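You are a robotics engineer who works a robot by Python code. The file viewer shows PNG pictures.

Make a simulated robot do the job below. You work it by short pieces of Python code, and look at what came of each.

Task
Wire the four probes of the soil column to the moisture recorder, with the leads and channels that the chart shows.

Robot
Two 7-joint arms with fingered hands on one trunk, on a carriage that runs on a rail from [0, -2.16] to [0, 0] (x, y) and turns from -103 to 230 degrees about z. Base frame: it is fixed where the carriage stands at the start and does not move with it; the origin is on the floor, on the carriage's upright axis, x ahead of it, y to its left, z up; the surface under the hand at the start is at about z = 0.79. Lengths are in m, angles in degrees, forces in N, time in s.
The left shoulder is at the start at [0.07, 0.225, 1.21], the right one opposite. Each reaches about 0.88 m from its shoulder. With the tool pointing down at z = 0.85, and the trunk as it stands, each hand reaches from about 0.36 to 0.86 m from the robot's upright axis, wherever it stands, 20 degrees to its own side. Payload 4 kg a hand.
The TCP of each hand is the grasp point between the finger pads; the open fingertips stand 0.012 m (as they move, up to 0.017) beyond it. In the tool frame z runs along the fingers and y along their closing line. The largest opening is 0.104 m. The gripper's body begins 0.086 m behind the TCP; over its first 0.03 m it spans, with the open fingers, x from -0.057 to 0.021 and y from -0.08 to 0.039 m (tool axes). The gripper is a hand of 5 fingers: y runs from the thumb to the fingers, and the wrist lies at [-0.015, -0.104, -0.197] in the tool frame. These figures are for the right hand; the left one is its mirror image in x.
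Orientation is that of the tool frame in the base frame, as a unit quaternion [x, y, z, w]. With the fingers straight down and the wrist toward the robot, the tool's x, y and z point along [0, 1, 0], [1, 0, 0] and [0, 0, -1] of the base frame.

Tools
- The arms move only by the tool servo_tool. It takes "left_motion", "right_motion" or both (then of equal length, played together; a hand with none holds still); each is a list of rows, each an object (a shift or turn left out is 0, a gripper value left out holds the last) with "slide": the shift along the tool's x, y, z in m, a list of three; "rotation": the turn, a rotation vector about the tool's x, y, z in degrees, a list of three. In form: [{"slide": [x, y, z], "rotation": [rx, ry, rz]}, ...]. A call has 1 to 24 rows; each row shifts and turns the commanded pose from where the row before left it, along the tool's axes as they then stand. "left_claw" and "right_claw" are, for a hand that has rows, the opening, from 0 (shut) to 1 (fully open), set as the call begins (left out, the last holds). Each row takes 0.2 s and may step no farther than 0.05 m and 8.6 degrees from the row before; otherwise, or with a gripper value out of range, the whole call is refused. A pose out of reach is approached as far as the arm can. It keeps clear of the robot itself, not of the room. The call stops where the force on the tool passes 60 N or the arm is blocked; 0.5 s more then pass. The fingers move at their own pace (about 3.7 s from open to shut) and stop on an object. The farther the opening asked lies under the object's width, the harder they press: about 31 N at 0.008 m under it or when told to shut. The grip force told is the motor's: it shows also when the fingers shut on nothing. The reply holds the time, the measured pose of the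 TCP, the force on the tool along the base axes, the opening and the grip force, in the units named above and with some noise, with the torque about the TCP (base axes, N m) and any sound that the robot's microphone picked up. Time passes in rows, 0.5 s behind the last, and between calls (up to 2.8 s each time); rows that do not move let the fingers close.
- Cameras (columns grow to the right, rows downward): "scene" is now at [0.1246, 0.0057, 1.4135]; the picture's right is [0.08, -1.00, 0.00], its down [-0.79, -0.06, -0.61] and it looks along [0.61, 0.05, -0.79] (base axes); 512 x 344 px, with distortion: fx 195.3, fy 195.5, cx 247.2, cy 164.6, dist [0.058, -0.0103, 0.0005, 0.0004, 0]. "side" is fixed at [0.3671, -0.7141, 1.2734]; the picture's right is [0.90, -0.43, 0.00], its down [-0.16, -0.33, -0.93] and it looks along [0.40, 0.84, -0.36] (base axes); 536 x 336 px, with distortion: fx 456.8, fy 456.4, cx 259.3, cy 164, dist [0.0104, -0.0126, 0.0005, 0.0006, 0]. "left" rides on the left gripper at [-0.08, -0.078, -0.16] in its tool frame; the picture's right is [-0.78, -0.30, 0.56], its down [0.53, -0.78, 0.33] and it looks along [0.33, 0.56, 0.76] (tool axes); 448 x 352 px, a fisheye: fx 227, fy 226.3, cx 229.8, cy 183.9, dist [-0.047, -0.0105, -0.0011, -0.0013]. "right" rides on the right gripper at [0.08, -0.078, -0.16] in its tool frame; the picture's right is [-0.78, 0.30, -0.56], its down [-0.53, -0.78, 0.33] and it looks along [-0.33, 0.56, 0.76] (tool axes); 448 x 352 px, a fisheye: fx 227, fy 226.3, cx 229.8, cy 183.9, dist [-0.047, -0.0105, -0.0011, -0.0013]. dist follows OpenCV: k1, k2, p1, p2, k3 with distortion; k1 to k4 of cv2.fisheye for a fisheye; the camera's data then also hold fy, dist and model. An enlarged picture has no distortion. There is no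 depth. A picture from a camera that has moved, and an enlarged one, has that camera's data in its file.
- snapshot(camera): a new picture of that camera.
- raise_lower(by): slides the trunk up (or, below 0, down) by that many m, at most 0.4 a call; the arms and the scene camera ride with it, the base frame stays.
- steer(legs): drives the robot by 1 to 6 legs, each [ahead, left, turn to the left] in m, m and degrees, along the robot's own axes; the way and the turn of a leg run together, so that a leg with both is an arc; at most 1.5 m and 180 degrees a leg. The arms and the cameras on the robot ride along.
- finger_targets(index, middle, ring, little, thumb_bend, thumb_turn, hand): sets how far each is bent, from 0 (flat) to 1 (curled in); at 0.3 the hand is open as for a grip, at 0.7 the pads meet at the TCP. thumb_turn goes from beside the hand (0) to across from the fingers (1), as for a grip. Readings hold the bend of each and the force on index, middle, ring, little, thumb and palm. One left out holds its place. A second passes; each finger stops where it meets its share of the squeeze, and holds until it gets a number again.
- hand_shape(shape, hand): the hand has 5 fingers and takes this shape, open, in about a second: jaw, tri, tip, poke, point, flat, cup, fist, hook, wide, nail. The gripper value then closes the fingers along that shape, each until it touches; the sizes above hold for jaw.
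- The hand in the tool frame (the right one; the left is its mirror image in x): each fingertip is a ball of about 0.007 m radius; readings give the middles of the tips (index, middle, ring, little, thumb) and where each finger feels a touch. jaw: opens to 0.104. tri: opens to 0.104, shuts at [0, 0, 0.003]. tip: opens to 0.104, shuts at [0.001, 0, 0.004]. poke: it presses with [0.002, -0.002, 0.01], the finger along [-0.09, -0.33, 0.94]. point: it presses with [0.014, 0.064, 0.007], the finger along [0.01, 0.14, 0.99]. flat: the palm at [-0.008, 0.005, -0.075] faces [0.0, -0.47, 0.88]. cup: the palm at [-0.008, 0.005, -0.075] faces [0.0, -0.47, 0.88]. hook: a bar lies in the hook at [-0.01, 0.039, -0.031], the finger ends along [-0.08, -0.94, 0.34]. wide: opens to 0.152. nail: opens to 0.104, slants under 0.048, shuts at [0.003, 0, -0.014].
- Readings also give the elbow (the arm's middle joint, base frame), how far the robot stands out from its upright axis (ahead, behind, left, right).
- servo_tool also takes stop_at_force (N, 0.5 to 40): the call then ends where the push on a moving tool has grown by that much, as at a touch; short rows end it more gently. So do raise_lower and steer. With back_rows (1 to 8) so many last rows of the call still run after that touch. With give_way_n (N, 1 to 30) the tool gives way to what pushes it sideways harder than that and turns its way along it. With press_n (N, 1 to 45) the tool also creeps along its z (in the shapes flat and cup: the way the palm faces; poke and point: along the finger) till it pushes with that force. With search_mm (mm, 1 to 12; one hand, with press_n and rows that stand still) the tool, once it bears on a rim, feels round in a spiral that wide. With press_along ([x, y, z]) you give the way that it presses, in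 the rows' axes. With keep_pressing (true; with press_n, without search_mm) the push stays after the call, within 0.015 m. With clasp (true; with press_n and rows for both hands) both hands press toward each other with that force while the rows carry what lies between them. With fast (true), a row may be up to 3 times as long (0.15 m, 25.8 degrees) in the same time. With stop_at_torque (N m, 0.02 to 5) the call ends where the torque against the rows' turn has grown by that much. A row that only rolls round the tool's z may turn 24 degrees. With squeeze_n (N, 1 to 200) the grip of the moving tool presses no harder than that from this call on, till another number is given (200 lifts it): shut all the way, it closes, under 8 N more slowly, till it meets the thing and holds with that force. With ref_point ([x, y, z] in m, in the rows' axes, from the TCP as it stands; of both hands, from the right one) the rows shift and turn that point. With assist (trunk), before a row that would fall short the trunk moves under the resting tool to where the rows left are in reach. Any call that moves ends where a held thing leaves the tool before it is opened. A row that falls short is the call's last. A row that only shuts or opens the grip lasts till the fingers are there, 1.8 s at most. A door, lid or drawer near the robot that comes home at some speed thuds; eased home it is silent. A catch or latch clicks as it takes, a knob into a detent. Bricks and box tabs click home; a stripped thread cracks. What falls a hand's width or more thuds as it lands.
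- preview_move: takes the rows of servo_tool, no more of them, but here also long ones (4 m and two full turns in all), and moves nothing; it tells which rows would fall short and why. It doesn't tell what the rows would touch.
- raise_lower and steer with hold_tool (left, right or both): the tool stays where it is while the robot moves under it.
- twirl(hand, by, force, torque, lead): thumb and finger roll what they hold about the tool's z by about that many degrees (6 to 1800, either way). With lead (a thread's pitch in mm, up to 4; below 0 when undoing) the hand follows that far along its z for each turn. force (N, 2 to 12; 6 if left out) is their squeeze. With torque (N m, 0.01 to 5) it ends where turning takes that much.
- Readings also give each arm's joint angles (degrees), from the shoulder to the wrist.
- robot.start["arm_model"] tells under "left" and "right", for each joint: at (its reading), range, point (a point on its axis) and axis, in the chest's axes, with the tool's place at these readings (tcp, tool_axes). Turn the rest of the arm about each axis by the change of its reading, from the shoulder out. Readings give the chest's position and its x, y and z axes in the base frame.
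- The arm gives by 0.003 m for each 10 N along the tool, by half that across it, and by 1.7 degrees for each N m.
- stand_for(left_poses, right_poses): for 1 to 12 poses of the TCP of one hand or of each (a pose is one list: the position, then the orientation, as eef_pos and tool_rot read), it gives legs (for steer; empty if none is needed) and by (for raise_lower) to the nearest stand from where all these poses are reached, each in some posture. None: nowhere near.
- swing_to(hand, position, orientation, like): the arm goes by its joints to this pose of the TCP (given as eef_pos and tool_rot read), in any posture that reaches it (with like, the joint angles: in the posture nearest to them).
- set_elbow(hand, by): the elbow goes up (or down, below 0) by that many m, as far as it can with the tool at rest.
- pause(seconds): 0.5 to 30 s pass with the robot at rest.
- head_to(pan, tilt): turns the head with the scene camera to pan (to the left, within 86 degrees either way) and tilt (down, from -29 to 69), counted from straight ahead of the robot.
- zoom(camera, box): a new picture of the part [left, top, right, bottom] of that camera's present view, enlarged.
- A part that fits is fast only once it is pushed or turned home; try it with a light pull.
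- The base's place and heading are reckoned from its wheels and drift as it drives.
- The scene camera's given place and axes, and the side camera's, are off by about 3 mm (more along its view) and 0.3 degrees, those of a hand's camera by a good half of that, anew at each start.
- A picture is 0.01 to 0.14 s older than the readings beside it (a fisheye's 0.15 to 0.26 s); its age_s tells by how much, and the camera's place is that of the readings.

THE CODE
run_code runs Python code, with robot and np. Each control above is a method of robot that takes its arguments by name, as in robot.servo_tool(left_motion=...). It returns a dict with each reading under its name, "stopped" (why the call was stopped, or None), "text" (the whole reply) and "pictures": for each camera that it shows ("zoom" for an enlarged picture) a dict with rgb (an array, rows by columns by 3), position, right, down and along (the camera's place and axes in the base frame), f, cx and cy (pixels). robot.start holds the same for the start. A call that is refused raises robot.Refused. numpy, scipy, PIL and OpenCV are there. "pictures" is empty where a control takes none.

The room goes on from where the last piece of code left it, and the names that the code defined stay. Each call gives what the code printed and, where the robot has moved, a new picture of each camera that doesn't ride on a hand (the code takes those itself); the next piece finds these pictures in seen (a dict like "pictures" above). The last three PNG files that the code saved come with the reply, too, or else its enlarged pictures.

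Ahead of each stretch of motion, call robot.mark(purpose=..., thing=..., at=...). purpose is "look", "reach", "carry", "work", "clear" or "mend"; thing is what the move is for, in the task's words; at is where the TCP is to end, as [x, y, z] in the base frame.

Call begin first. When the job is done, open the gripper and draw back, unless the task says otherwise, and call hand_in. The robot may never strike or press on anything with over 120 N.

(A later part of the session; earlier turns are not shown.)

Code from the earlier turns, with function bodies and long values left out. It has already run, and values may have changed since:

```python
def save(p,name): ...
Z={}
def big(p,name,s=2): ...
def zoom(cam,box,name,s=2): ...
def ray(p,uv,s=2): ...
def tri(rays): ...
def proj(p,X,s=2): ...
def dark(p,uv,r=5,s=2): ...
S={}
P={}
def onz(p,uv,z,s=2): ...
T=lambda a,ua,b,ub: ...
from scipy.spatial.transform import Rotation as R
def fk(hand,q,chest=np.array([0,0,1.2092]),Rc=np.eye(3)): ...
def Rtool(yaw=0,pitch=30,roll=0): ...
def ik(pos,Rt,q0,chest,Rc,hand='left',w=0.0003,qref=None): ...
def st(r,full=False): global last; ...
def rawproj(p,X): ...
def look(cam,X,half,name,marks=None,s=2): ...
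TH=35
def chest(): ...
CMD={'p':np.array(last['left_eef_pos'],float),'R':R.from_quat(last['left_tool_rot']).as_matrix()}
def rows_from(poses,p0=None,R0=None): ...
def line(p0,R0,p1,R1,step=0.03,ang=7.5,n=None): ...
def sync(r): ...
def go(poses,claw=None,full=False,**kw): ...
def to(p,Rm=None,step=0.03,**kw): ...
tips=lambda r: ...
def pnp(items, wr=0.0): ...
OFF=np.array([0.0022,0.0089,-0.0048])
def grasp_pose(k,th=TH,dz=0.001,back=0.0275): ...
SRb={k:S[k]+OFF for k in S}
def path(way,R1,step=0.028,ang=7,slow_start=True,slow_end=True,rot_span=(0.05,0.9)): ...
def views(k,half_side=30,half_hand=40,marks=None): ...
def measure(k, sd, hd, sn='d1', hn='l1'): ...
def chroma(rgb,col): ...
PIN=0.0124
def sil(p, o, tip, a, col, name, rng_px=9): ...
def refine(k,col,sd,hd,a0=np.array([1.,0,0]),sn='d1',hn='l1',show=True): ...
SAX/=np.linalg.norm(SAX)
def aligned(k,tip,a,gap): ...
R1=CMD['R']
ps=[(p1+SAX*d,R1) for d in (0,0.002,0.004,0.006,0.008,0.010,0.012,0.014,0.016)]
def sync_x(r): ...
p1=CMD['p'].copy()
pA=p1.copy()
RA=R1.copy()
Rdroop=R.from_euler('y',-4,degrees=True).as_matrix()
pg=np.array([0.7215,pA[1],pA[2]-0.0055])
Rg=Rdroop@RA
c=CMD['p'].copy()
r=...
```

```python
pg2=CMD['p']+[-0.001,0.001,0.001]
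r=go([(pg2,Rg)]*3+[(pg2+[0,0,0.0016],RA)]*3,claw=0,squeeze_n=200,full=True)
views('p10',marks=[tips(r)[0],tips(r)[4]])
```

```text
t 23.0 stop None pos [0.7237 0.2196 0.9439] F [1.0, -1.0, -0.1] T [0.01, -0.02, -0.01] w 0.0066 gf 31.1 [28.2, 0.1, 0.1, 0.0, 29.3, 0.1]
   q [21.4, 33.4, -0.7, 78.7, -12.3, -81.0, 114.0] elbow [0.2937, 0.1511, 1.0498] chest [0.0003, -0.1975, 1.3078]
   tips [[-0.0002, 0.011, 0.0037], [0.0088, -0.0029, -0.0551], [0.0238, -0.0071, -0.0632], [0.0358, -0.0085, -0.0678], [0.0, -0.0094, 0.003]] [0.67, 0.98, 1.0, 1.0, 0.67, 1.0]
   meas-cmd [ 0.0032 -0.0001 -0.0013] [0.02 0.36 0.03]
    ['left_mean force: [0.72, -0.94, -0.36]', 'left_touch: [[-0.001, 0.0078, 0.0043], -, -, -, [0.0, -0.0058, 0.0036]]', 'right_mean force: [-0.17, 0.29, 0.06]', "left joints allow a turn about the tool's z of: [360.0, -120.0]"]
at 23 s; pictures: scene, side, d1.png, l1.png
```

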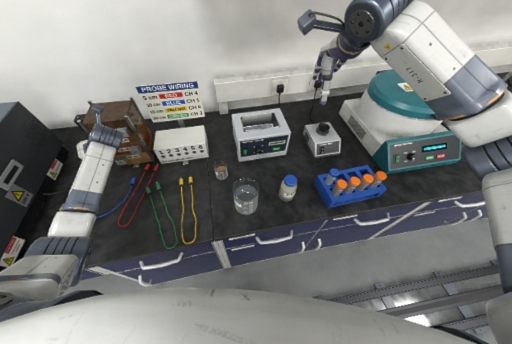

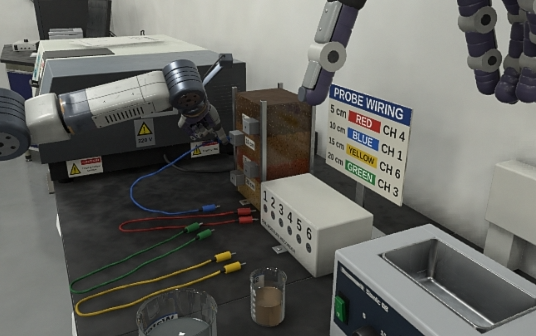

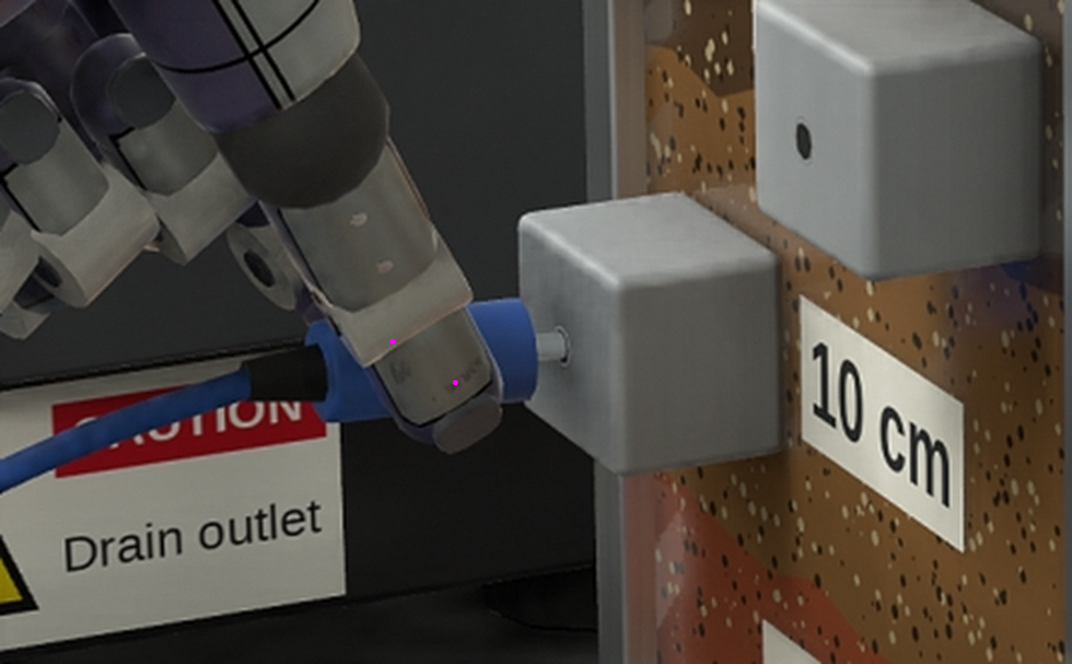

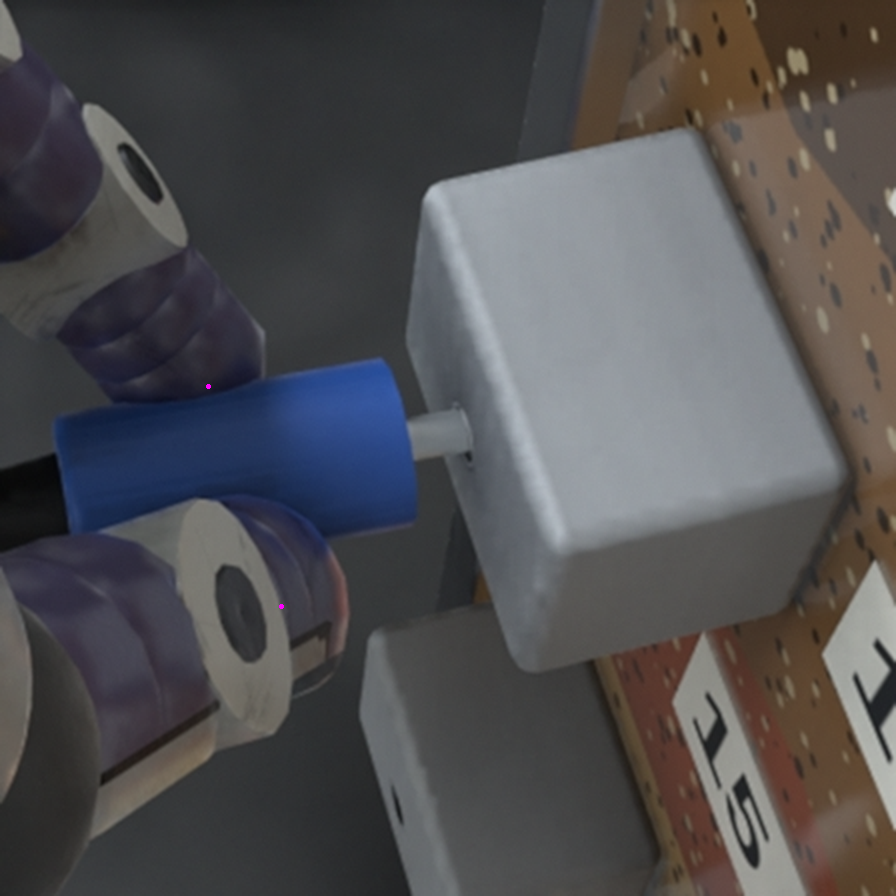

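```python
robot.mark(purpose='work',thing='blue lead plug into the 10 cm probe',at=[0.729,0.2196,0.944])
p1=CMD['p']+[0,-0.0002,0]
for d in (0.004,0.006,0.008,0.010):
    r=go([(p1+SAX*d,RA)],stop_at_force=25)
    if r['stopped'] or r['left_ft_force'][0]<-20 or abs(r['left_ft_force'][2])>8: break
views('p10')
```

```text
t 23.7 stop None pos [0.7243 0.2205 0.9448] F [-5.1, -1.8, -0.6] T [0.0, 0.02, 0.03] w 0.0066 gf 31.0 [27.8, 0.1, 0.0, 0.1, 30.0, 0.0]
   q [22.0, 33.3, -0.9, 78.1, -12.3, -81.0, 113.8] elbow [0.2927, 0.1503, 1.0524] chest [-0.0012, -0.1962, 1.3083]
   meas-cmd [-0.0002  0.001  -0.0004] [-0.02  0.5   0.14]
    ['left_touch: [[0.0001, 0.0079, 0.0037], -, -, -, [0.0012, -0.0065, 0.0027]]', "left joints allow a turn about the tool's z of: [360.0, -120.0]"]
t 24.3 stop None pos [0.7248 0.2207 0.9446] F [-8.4, -3.2, 0.2] T [-0.01, 0.02, 0.03] w 0.0072 gf 31.1 [28.0, 0.1, 0.0, 0.0, 30.7, 0.0]
   q [22.2, 33.3, -1.0, 77.7, -12.4, -80.9, 113.7] elbow [0.2987, 0.1505, 1.0541] chest [-0.0019, -0.1961, 1.3094]
   meas-cmd [-0.0017  0.0012 -0.0006] [-0.02  0.5   0.14]
    ['left_touch: [[0.0004, 0.0077, 0.0037], -, -, -, [0.0023, -0.0063, 0.0034]]', "left joints allow a turn about the tool's z of: [360.0, -120.0]"]
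t 24.9 stop None pos [0.7248 0.2208 0.9448] F [-10.2, -3.0, -0.8] T [-0.01, 0.05, 0.03] w 0.0067 gf 31.7 [27.8, 0.1, 0.0, 0.0, 30.4, 0.0]
   q [22.4, 33.2, -1.0, 77.4, -12.5, -80.9, 113.7] elbow [0.2995, 0.1481, 1.055] chest [-0.0018, -0.1958, 1.3092]
   meas-cmd [-0.0037  0.0012 -0.0004] [-0.06  0.5   0.25]
    ['left_touch: [[0.0006, 0.0083, 0.0041], -, -, -, [0.0009, -0.0061, 0.0026]]', "left joints allow a turn about the tool's z of: [360.0, -110.0]"]
t 25.5 stop None pos [0.7263 0.2214 0.9449] F [-13.3, -2.7, 0.0] T [-0.03, 0.0, 0.04] w 0.0068 gf 30.8 [27.1, 0.0, 0.1, 0.1, 31.1, 0.0]
   q [22.7, 33.2, -1.1, 77.0, -12.4, -80.9, 113.5] elbow [0.2989, 0.1502, 1.0544] chest [-0.0023, -0.1959, 1.3092]
   meas-cmd [-0.0042  0.0018 -0.0003] [-0.03  0.83  0.14]
    ['left_touch: [[0.0006, 0.0069, 0.0044], -, -, -, [0.0018, -0.0062, 0.0035]]', "left joints allow a turn about the tool's z of: [360.0, -110.0]"]
at 25 s; pictures: scene, side, d1.png, l1.png
```

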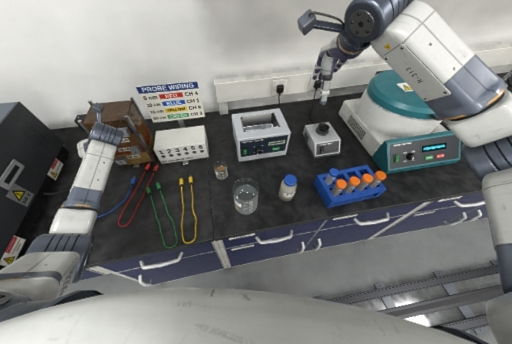

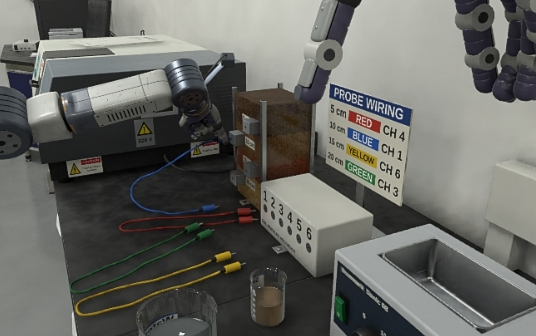

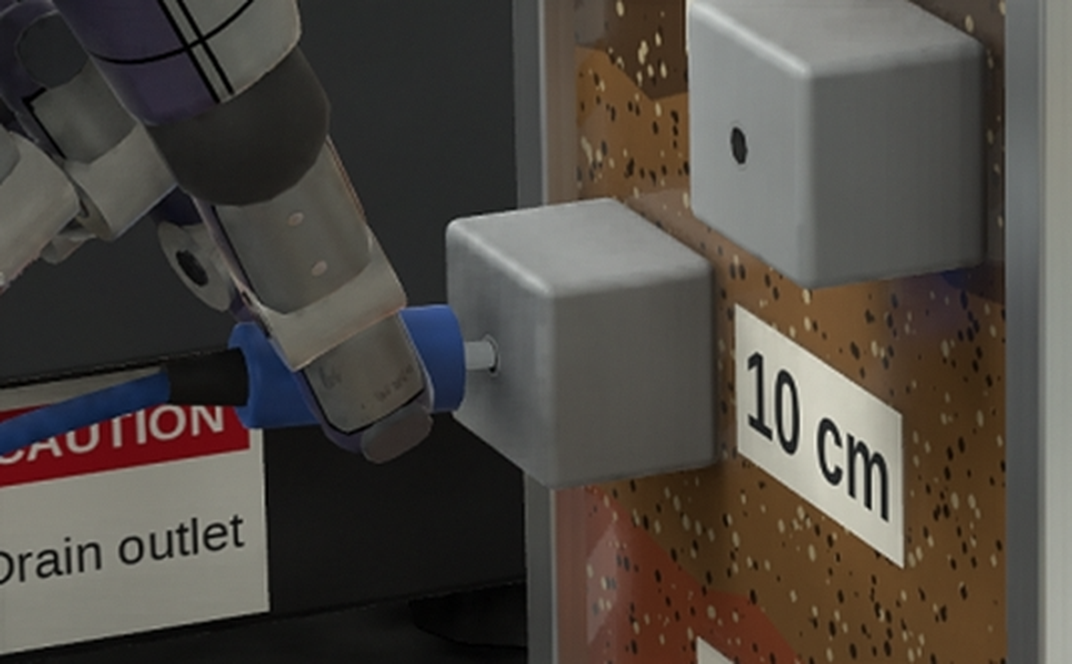

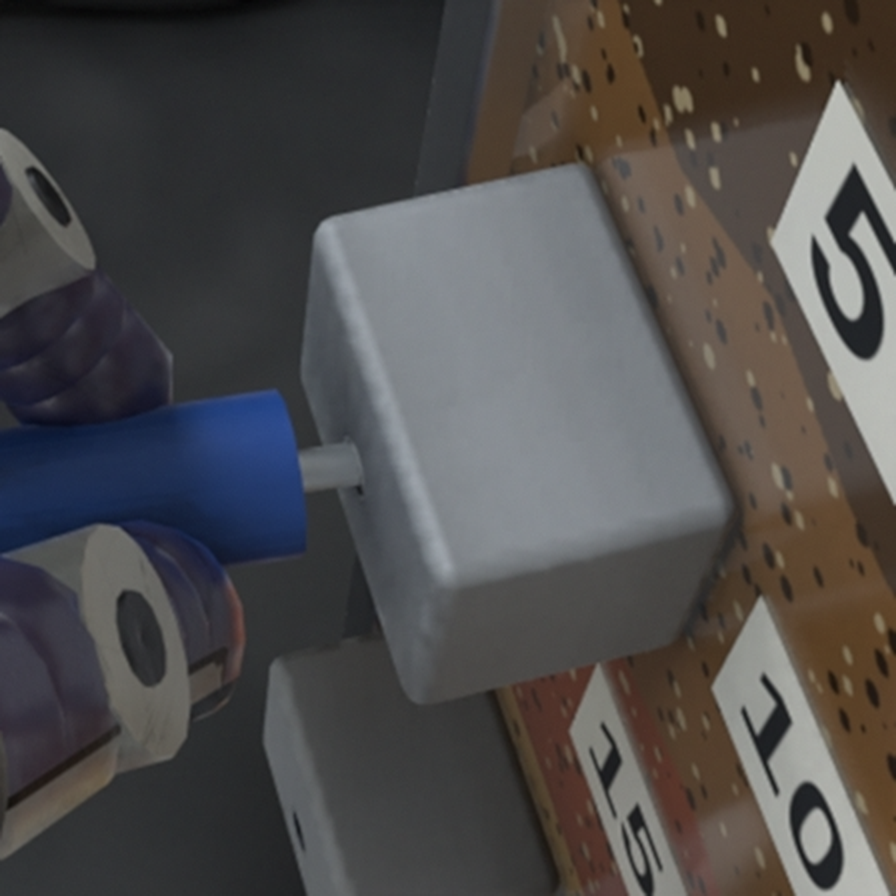

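```python
def tilt(k,col,hs,hh,gap=0.005):
    global PIN
    old=PIN; PIN=gap
    try: return refine(k,col,dict(hole=hs,tip=hs),dict(hole=hh,tip=hh))
    finally: PIN=old
tilt('p10','b',(493,355),(355,465))
look('left',SRb['p10']+[-0.003,0,0],22,'l2');
```

```text
tip-hole mm [ 0.02  0.09 -0.  ] res [0. 0. 0.] yaw -5.66 pitch up -1.71 rad 0.00686 n [20, 21] med 0.035
tip in tool [-0.0088  0.0009  0.0125]
at 25 s; pictures: fit.png, l2.png
```

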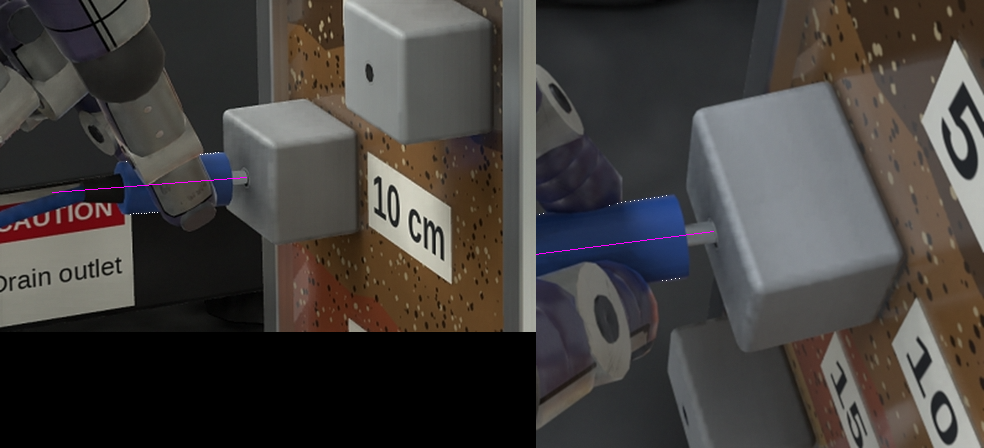

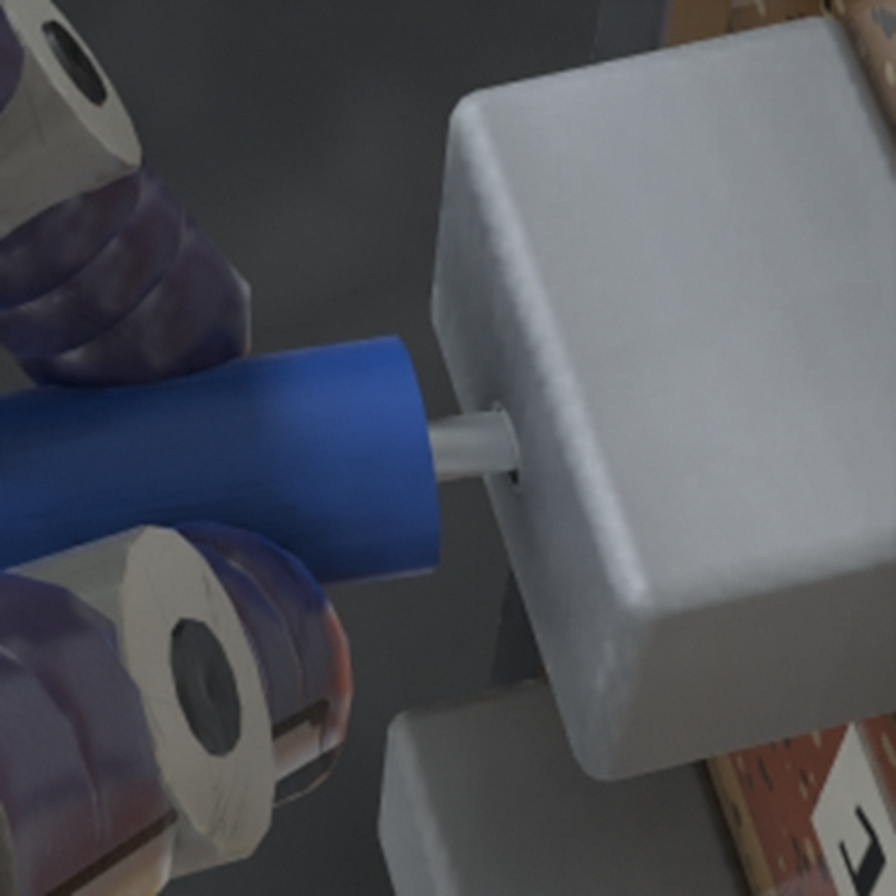

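```python
r=go([(CMD['p']+[0.001,-0.0035,-0.0005],RA)]*2,stop_at_force=20)
for i in range(3):
    F=np.array(r['left_ft_force'])
    if F[0]<-22 or r['left_eef_pos'][0]>0.7295: break
    r=go([(CMD['p']+[0.0025,-0.0008+0.0004*F[1],0.0003*F[2]],RA)],stop_at_force=20)
views('p10')
```

```text
t 26.2 stop None pos [0.7277 0.2192 0.9449] F [-12.5, 1.5, -0.3] T [-0.02, 0.03, 0.09] w 0.0071 gf 30.8 [29.0, 0.0, 0.0, 0.0, 28.0, 0.1]
   q [22.9, 32.9, -1.3, 76.9, -12.9, -81.0, 113.8] elbow [0.2985, 0.149, 1.0538] chest [-0.002, -0.1954, 1.3085]
   meas-cmd [-0.0038  0.0031  0.0002] [0.02 0.61 0.39]
    ['left_touch: [[0.0003, 0.0074, 0.0042], -, -, -, [0.0008, -0.0059, 0.0023]]', "left joints allow a turn about the tool's z of: [360.0, -110.0]"]
t 26.9 stop None pos [0.7308 0.219  0.9433] F [-12.9, 1.1, -0.5] T [0.02, 0.01, 0.03] w 0.007 gf 31.3 [28.7, 0.1, 0.1, 0.0, 27.8, 0.0]
   q [23.6, 32.8, -1.5, 76.1, -13.0, -80.7, 113.7] elbow [0.305, 0.1477, 1.0557] chest [-0.0011, -0.1962, 1.3088]
   meas-cmd [-0.0032  0.0031 -0.0013] [0.05 0.72 0.29]
    ['left_touch: [[0.0005, 0.0079, 0.0045], -, -, -, [0.0004, -0.0057, 0.0023]]', "left joints allow a turn about the tool's z of: [360.0, -110.0]", 'heard: snap']
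at 27 s; pictures: scene, side, d1.png, l1.png
```

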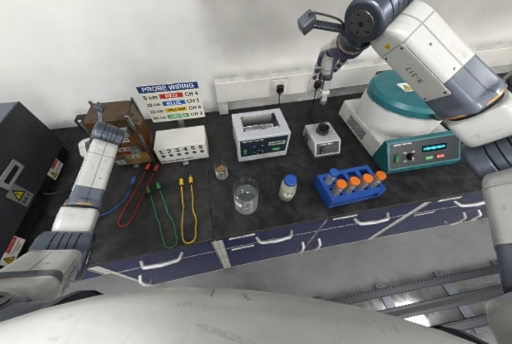

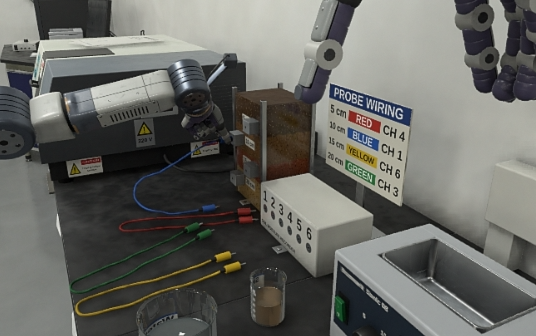

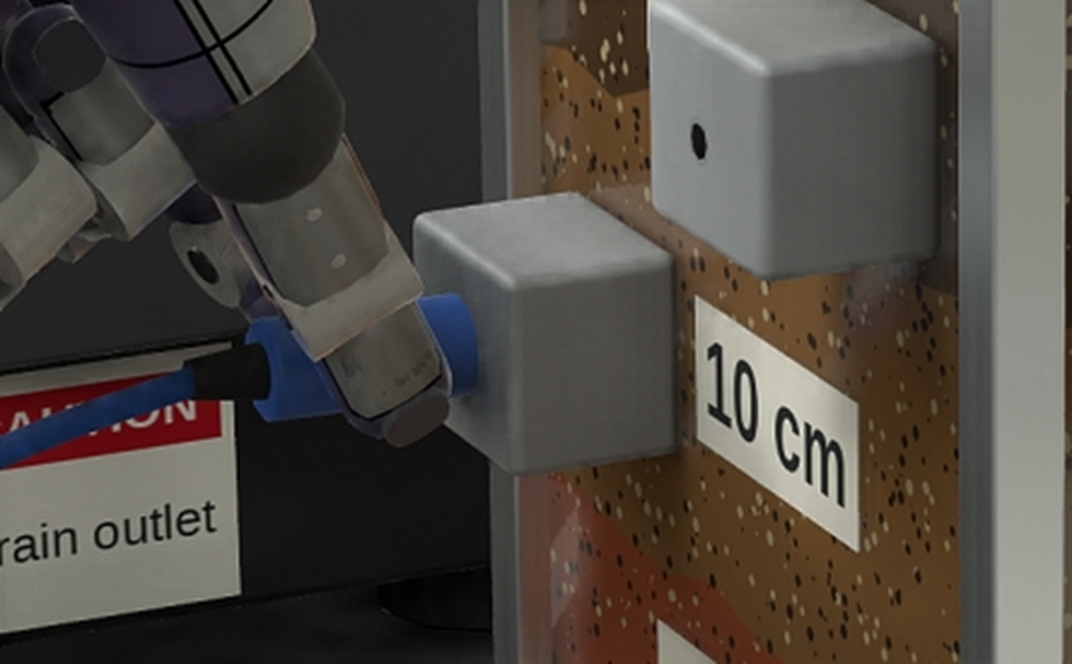

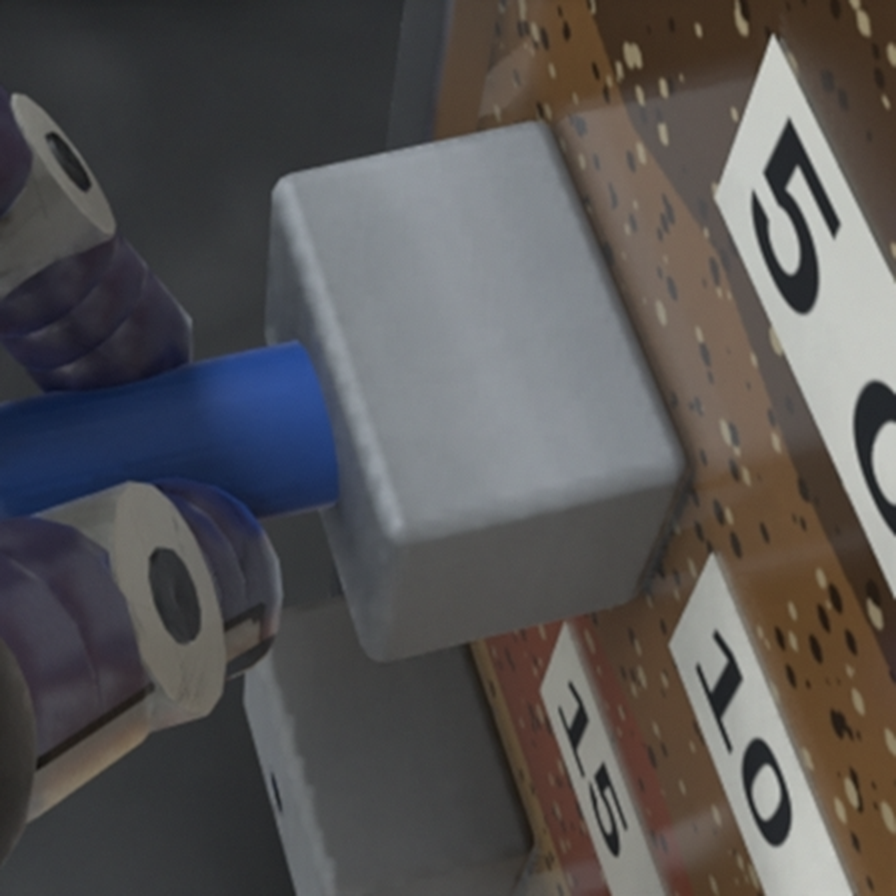

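```python
c=CMD['p'].copy()
r=go([(c+[-0.005,0.002,0],RA),(c+[-0.009,0.0035,0],RA),(c+[-0.009,0.0035,0],RA),(c+[-0.009,0.0035,0],RA)])
look('side',S['p10']-[0.01,0,0],30,'d1');
```

```text
t 28.1 stop None pos [0.7281 0.2179 0.9436] F [2.3, -0.8, -1.6] T [0.0, -0.01, -0.09] w 0.007 gf 31.3 [26.7, 0.0, 0.0, 0.0, 27.0, 0.0]
   q [22.2, 33.0, -0.8, 77.8, -12.7, -80.5, 113.7] elbow [0.2958, 0.1466, 1.0532] chest [0.0012, -0.1953, 1.3085]
   meas-cmd [ 0.0031 -0.0015 -0.001 ] [-0.03  0.36 -0.22]
    ['left_mean force: [1.82, -0.77, -1.79]', 'left_touch: [[-0.0009, 0.0075, 0.004], -, -, -, [-0.0022, -0.0064, 0.0042]]', 'right_mean force: [-0.24, 0.22, -0.18]', "left joints allow a turn about the tool's z of: [360.0, -120.0]"]
at 28 s; pictures: scene, side, d1.png
```

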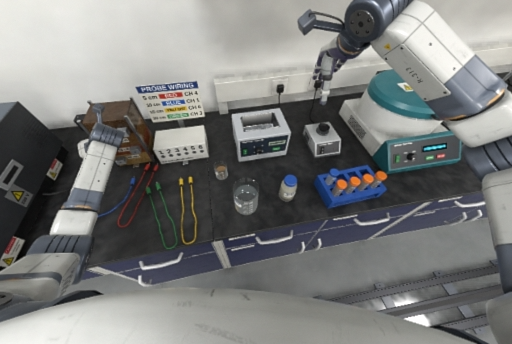

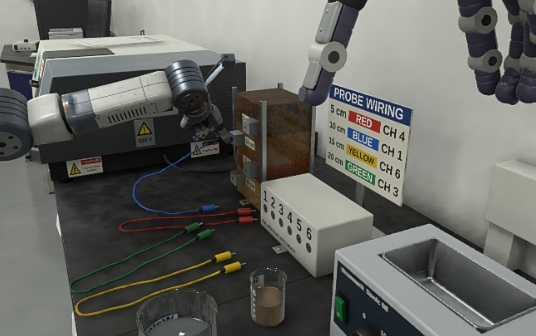

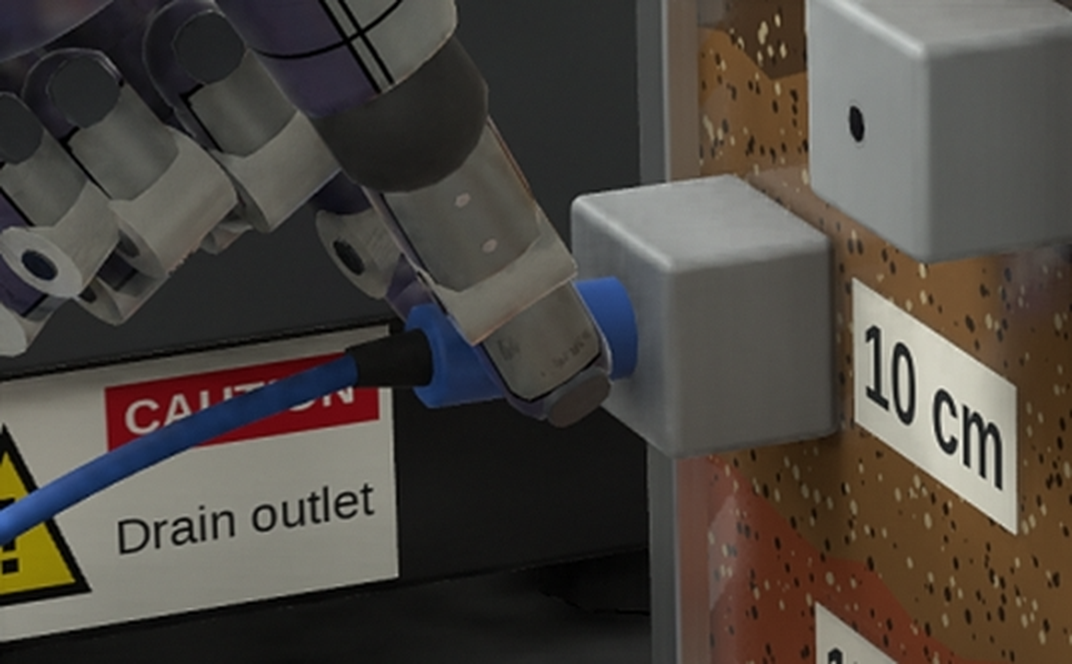

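```python
m=[P[k][i] for k in P for i in (0,1) if k!='b1']
look('side',[0.62,0.16,0.84],75,'d1',m)
look('scene',[0.62,0.16,0.81],45,'s1',m);
```

```text
at 28 s; pictures: d1.png, s1.png
```

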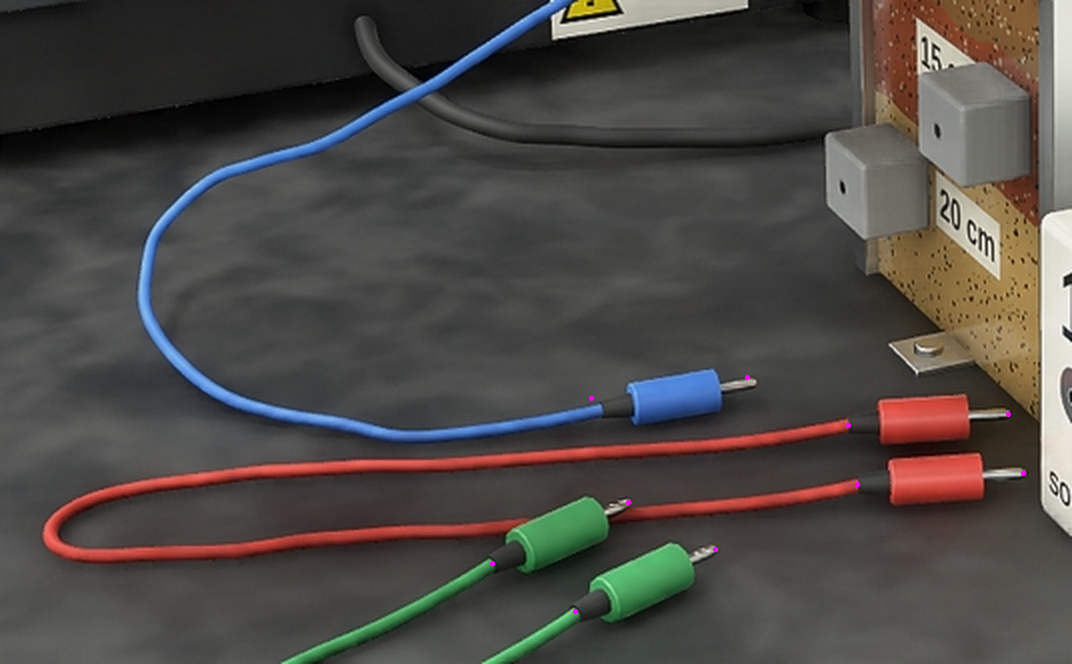

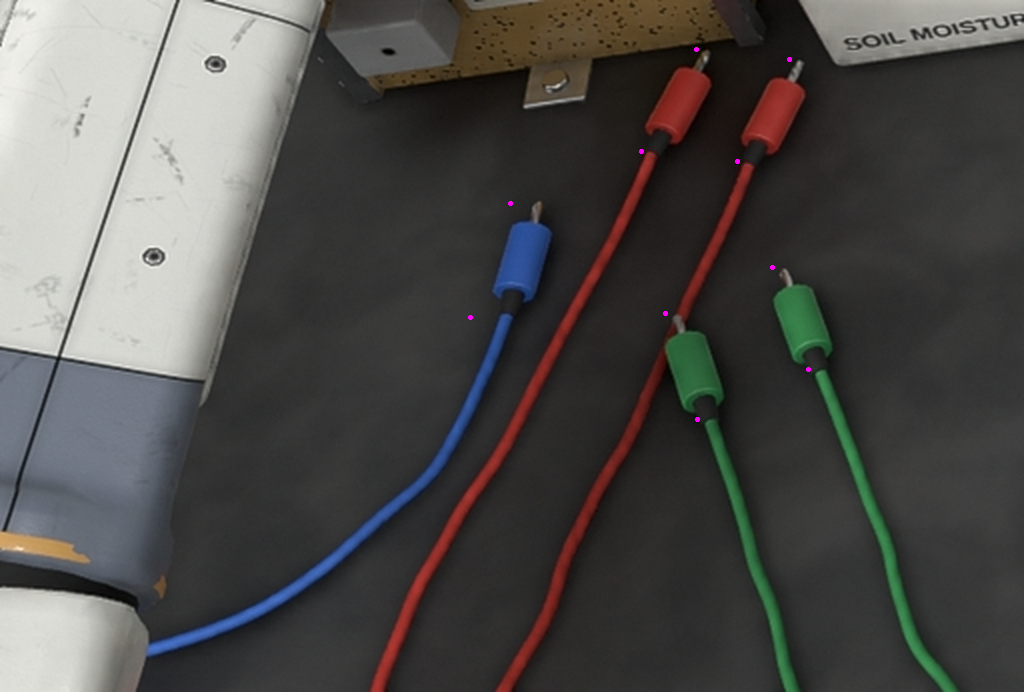

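```python
def from_side(k,ut,ue,n='d1'):
    P[k]=(onz(Z[n],ut,0.8033),onz(Z[n],ue,0.8033)); v=P[k][0]-P[k][1]
    print(k,P[k],np.linalg.norm(v).round(4),np.degrees(np.arctan2(v[1],v[0])).round(1))
from_side('b2',(756,382),(601,410))
CMD['p']=CMD['p']+[0.002,0,-0.001]   # my book-keeping was off after the force stop
c=CMD['p'].copy()
robot.mark(purpose='clear',thing='blue lead plug in the 10 cm probe',at=[float(v) for v in c+[-0.02,0,0.03]])
r=go([(c+[0.001,0,0],RA)]*3,claw=0.22)
gp,gR=grasp_pose('b2')
robot.mark(purpose='reach',thing='other plug of the blue lead',at=[float(v) for v in gp])
r=go(path([c+[-0.018,-0.002,0.024],c+[-0.04,-0.045,0.02],[0.675,0.160,0.90],gp+[0,-0.001,0.032]],gR),full=True)
m=[P['b2'][0]+OFF,P['b2'][1]+OFF,tips(r)[0],tips(r)[4]]
look('left',gp,55,'l1',m); look('side',gp+[-0.02,0,0.04],75,'d1',[v-OFF for v in m]);
```

```text
b2 (array([0.694 , 0.169 , 0.8033]), array([0.6423, 0.1719, 0.8033])) 0.0517 -3.2
t 29.2 stop None pos [0.7276 0.2207 0.9447] F [-0.4, -1.2, 0.3] T [0.04, 0.02, 0.0] w 0.0247 gf 0.0 [0.0, 0.0, 0.1, 0.0, 0.1, 0.1]
   q [22.2, 33.1, -0.7, 77.7, -12.7, -80.6, 113.7] elbow [0.2962, 0.1476, 1.0534] chest [-0.0002, -0.1958, 1.3089]
   meas-cmd [-0.0004  0.0013  0.0011] [0.02 0.36 0.03]
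    ['left_mean force: [0.16, 0.06, -0.28]', 'right_mean force: [-0.02, -0.28, 0.18]', "left joints allow a turn about the tool's z of: [360.0, -120.0]"]
t 31.9 stop None pos [0.6671 0.1785 0.8342] F [0.5, -0.7, 0.3] T [0.03, -0.03, -0.01] w 0.0243 gf 0.0 [0.0, 0.0, 0.1, 0.0, 0.0, 0.0]
   q [7.0, 30.0, -3.8, 81.4, -16.3, -68.8, 123.1] elbow [0.2241, 0.1498, 1.0178] chest [-0.0001, -0.1957, 1.3095]
   tips [[-0.0004, 0.0181, 0.0039], [0.0089, -0.0039, -0.0465], [0.0253, -0.0069, -0.0559], [0.0367, -0.0077, -0.0621], [-0.0001, -0.0196, 0.0027]] [0.61, 0.93, 0.95, 0.96, 0.61, 1.0]
   meas-cmd [ 0.0003 -0.0005  0.0002] [ 0.02  0.2  -0.23]
    ["left joints allow a turn about the tool's z of: [90.0, -180.0]"]
at 32 s; pictures: scene, side, l1.png, d1.png
```

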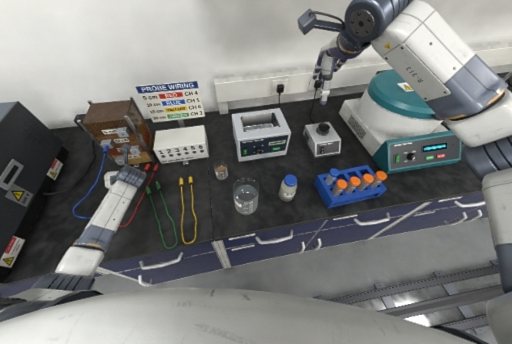

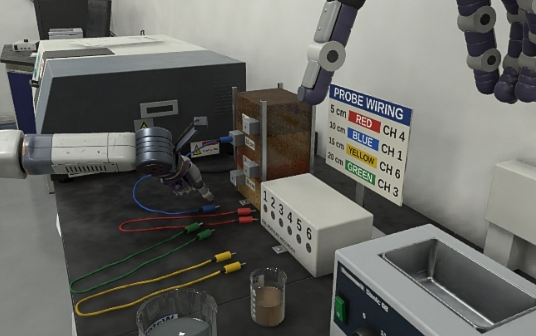

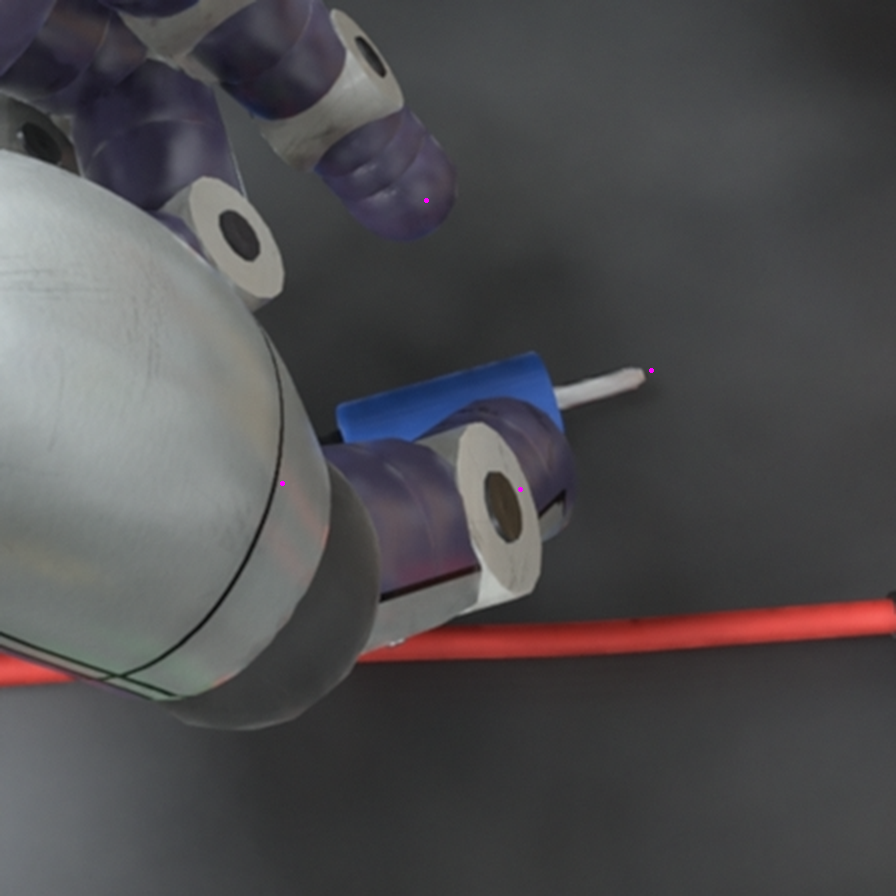

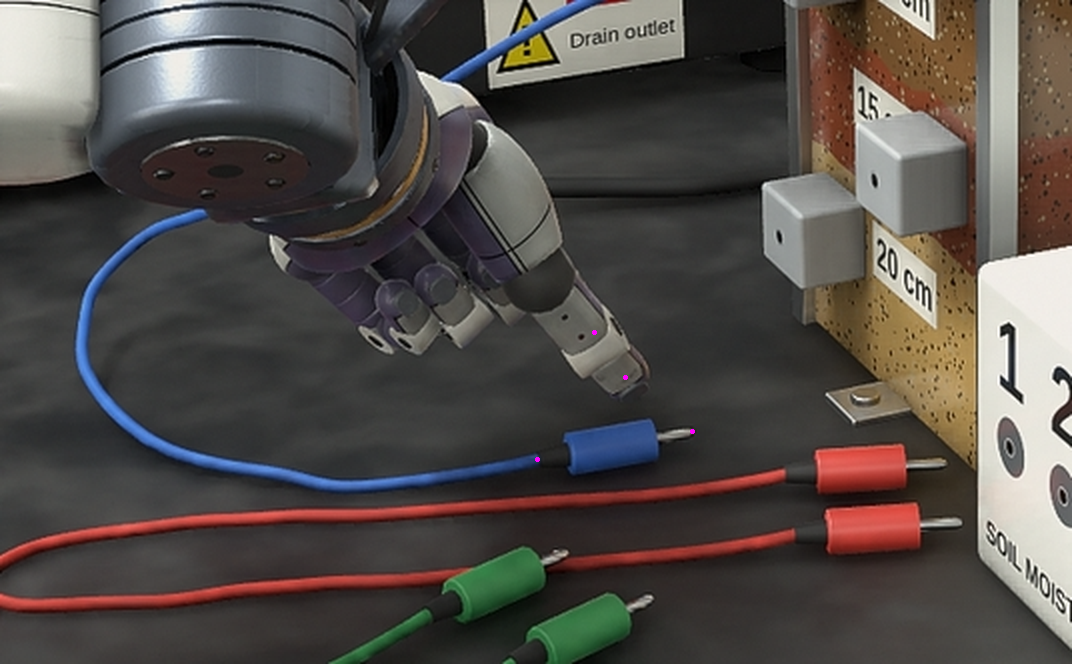

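```python
gp,gR=grasp_pose('b2',back=0.0295); gR=Rtool(-3.2,TH,-2); gp=gp+[0,-0.001,0]
ps=[(gp+[0,0,0.016],gR),(gp+[0,0,0.005],gR),(gp,gR),(gp+[0,0,-0.003],gR),(gp+[0,0,-0.005],gR)]
r=go(ps,claw=0.19,stop_at_force=12,full=True)
look('side',gp-OFF,30,'d1')
look('left',gp,40,'l1');
```

```text
t 33.9 stop None pos [0.6658 0.1796 0.8021] F [-0.9, 0.5, 8.5] T [0.12, -0.01, 0.03] w 0.0186 gf 0.0 [7.9, 0.0, 0.0, 0.1, 0.5, 0.0]
   q [7.2, 28.4, -3.6, 75.7, -17.0, -63.3, 125.0] elbow [0.2238, 0.1437, 1.0145] chest [-0.0015, -0.1953, 1.3084]
   tips [[-0.0006, 0.0166, 0.0042], [0.0089, -0.0039, -0.0465], [0.0241, -0.0073, -0.055], [0.0361, -0.0079, -0.0619], [0.0, -0.0183, 0.0029]] [0.63, 0.93, 0.95, 0.96, 0.63, 1.0]
   meas-cmd [0.001  0.0005 0.0051] [ 0.31 -0.02 -0.22]
    ['left_touch: [[0.0053, 0.0169, 0.0109], -, -, -, [0.006, -0.0199, 0.0116]]', "left joints allow a turn about the tool's z of: [80.0, -160.0]"]
at 34 s; pictures: scene, side, d1.png, l1.png
```

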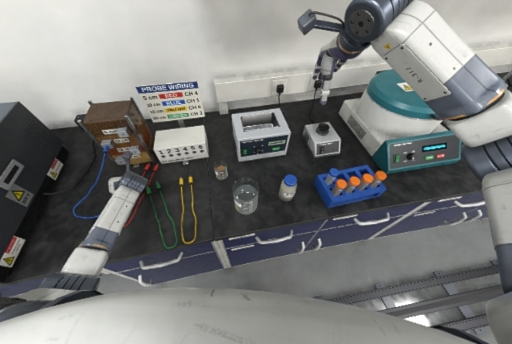

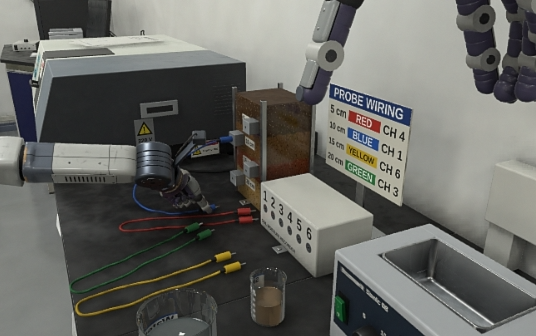

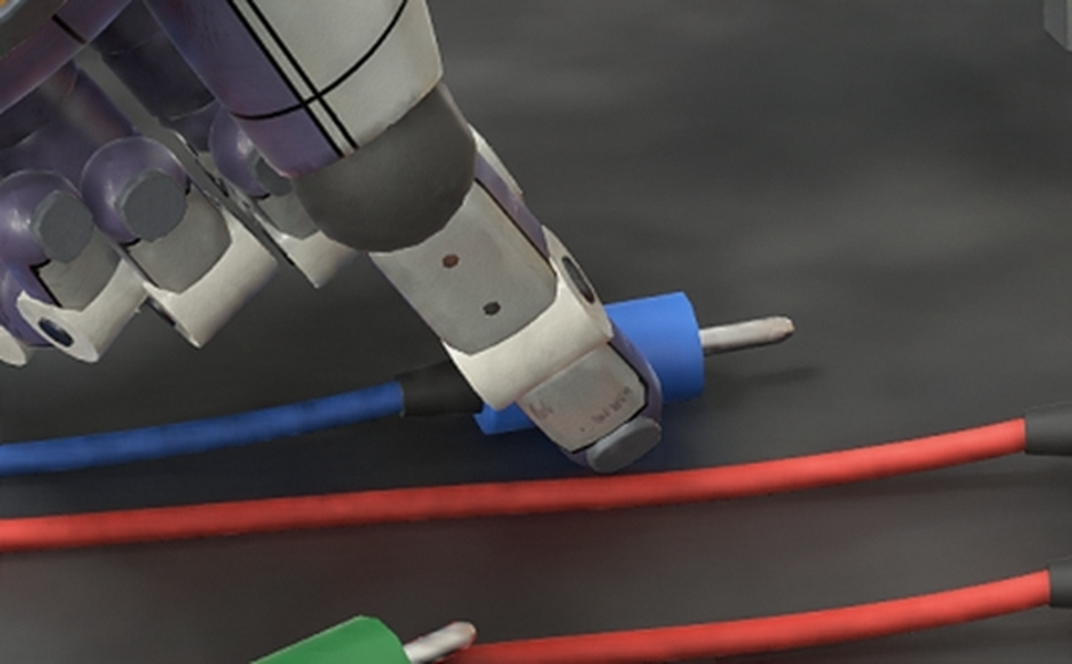

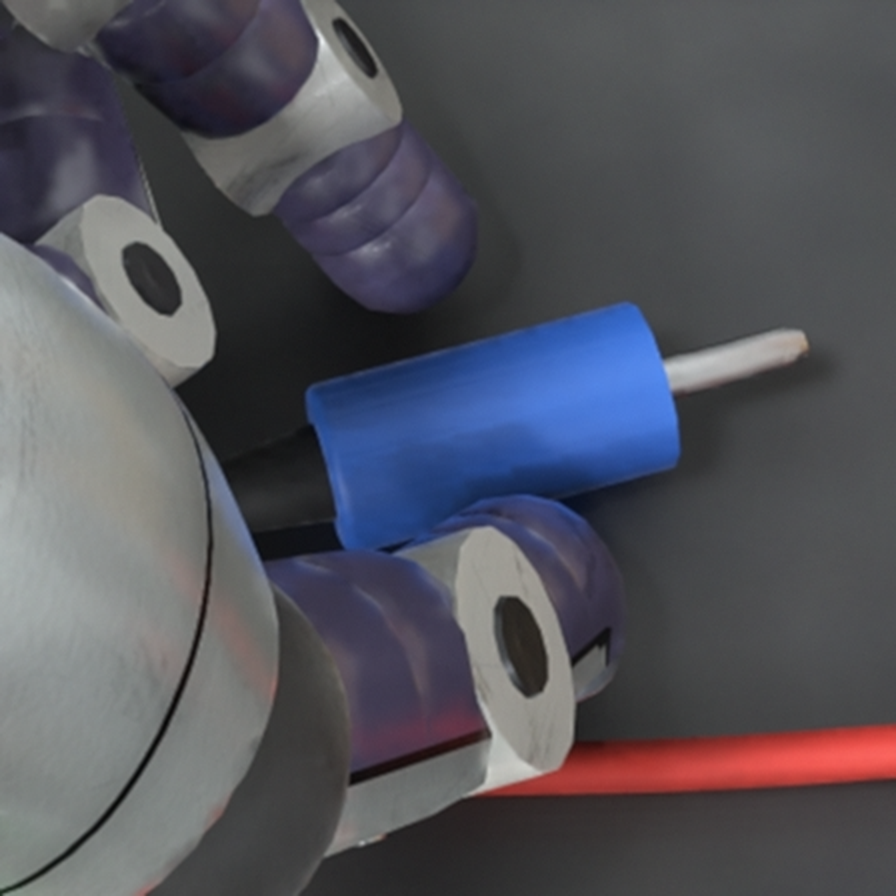

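```python
g2=gp+[0,0,-0.0025]
r=go([(g2,gR)]*4,claw=0,squeeze_n=10,full=True)
look('side',gp-OFF,30,'d1')
look('left',gp,40,'l1');
```

```text
t 35.1 stop None pos [0.6656 0.1794 0.8017] F [0.2, 0.6, 3.4] T [0.03, -0.01, 0.05] w 0.0103 gf 10.6 [11.1, 0.0, 0.0, 0.1, 8.8, 0.0]
   q [7.1, 28.4, -3.4, 76.0, -16.7, -63.5, 124.8] elbow [0.2238, 0.1437, 1.0145] chest [-0.0011, -0.1961, 1.3084]
   tips [[-0.0014, 0.0118, 0.0039], [0.0092, -0.0039, -0.0523], [0.0245, -0.0076, -0.06], [0.0358, -0.0084, -0.0666], [0.0008, -0.0112, 0.0033]] [0.66, 0.96, 0.98, 0.99, 0.66, 1.0]
   meas-cmd [0.0008 0.0003 0.0022] [ 0.14  0.25 -0.04]
    ['left_mean force: [-0.33, 1.65, 5.05]', 'left_touch: [[-0.0004, 0.0084, 0.0061], -, -, -, [0.0, -0.0055, 0.0042]]', 'right_mean force: [0.0, 0.08, 0.24]', "left joints allow a turn about the tool's z of: [80.0, -170.0]"]
at 35 s; pictures: scene, side, d1.png, l1.png
```

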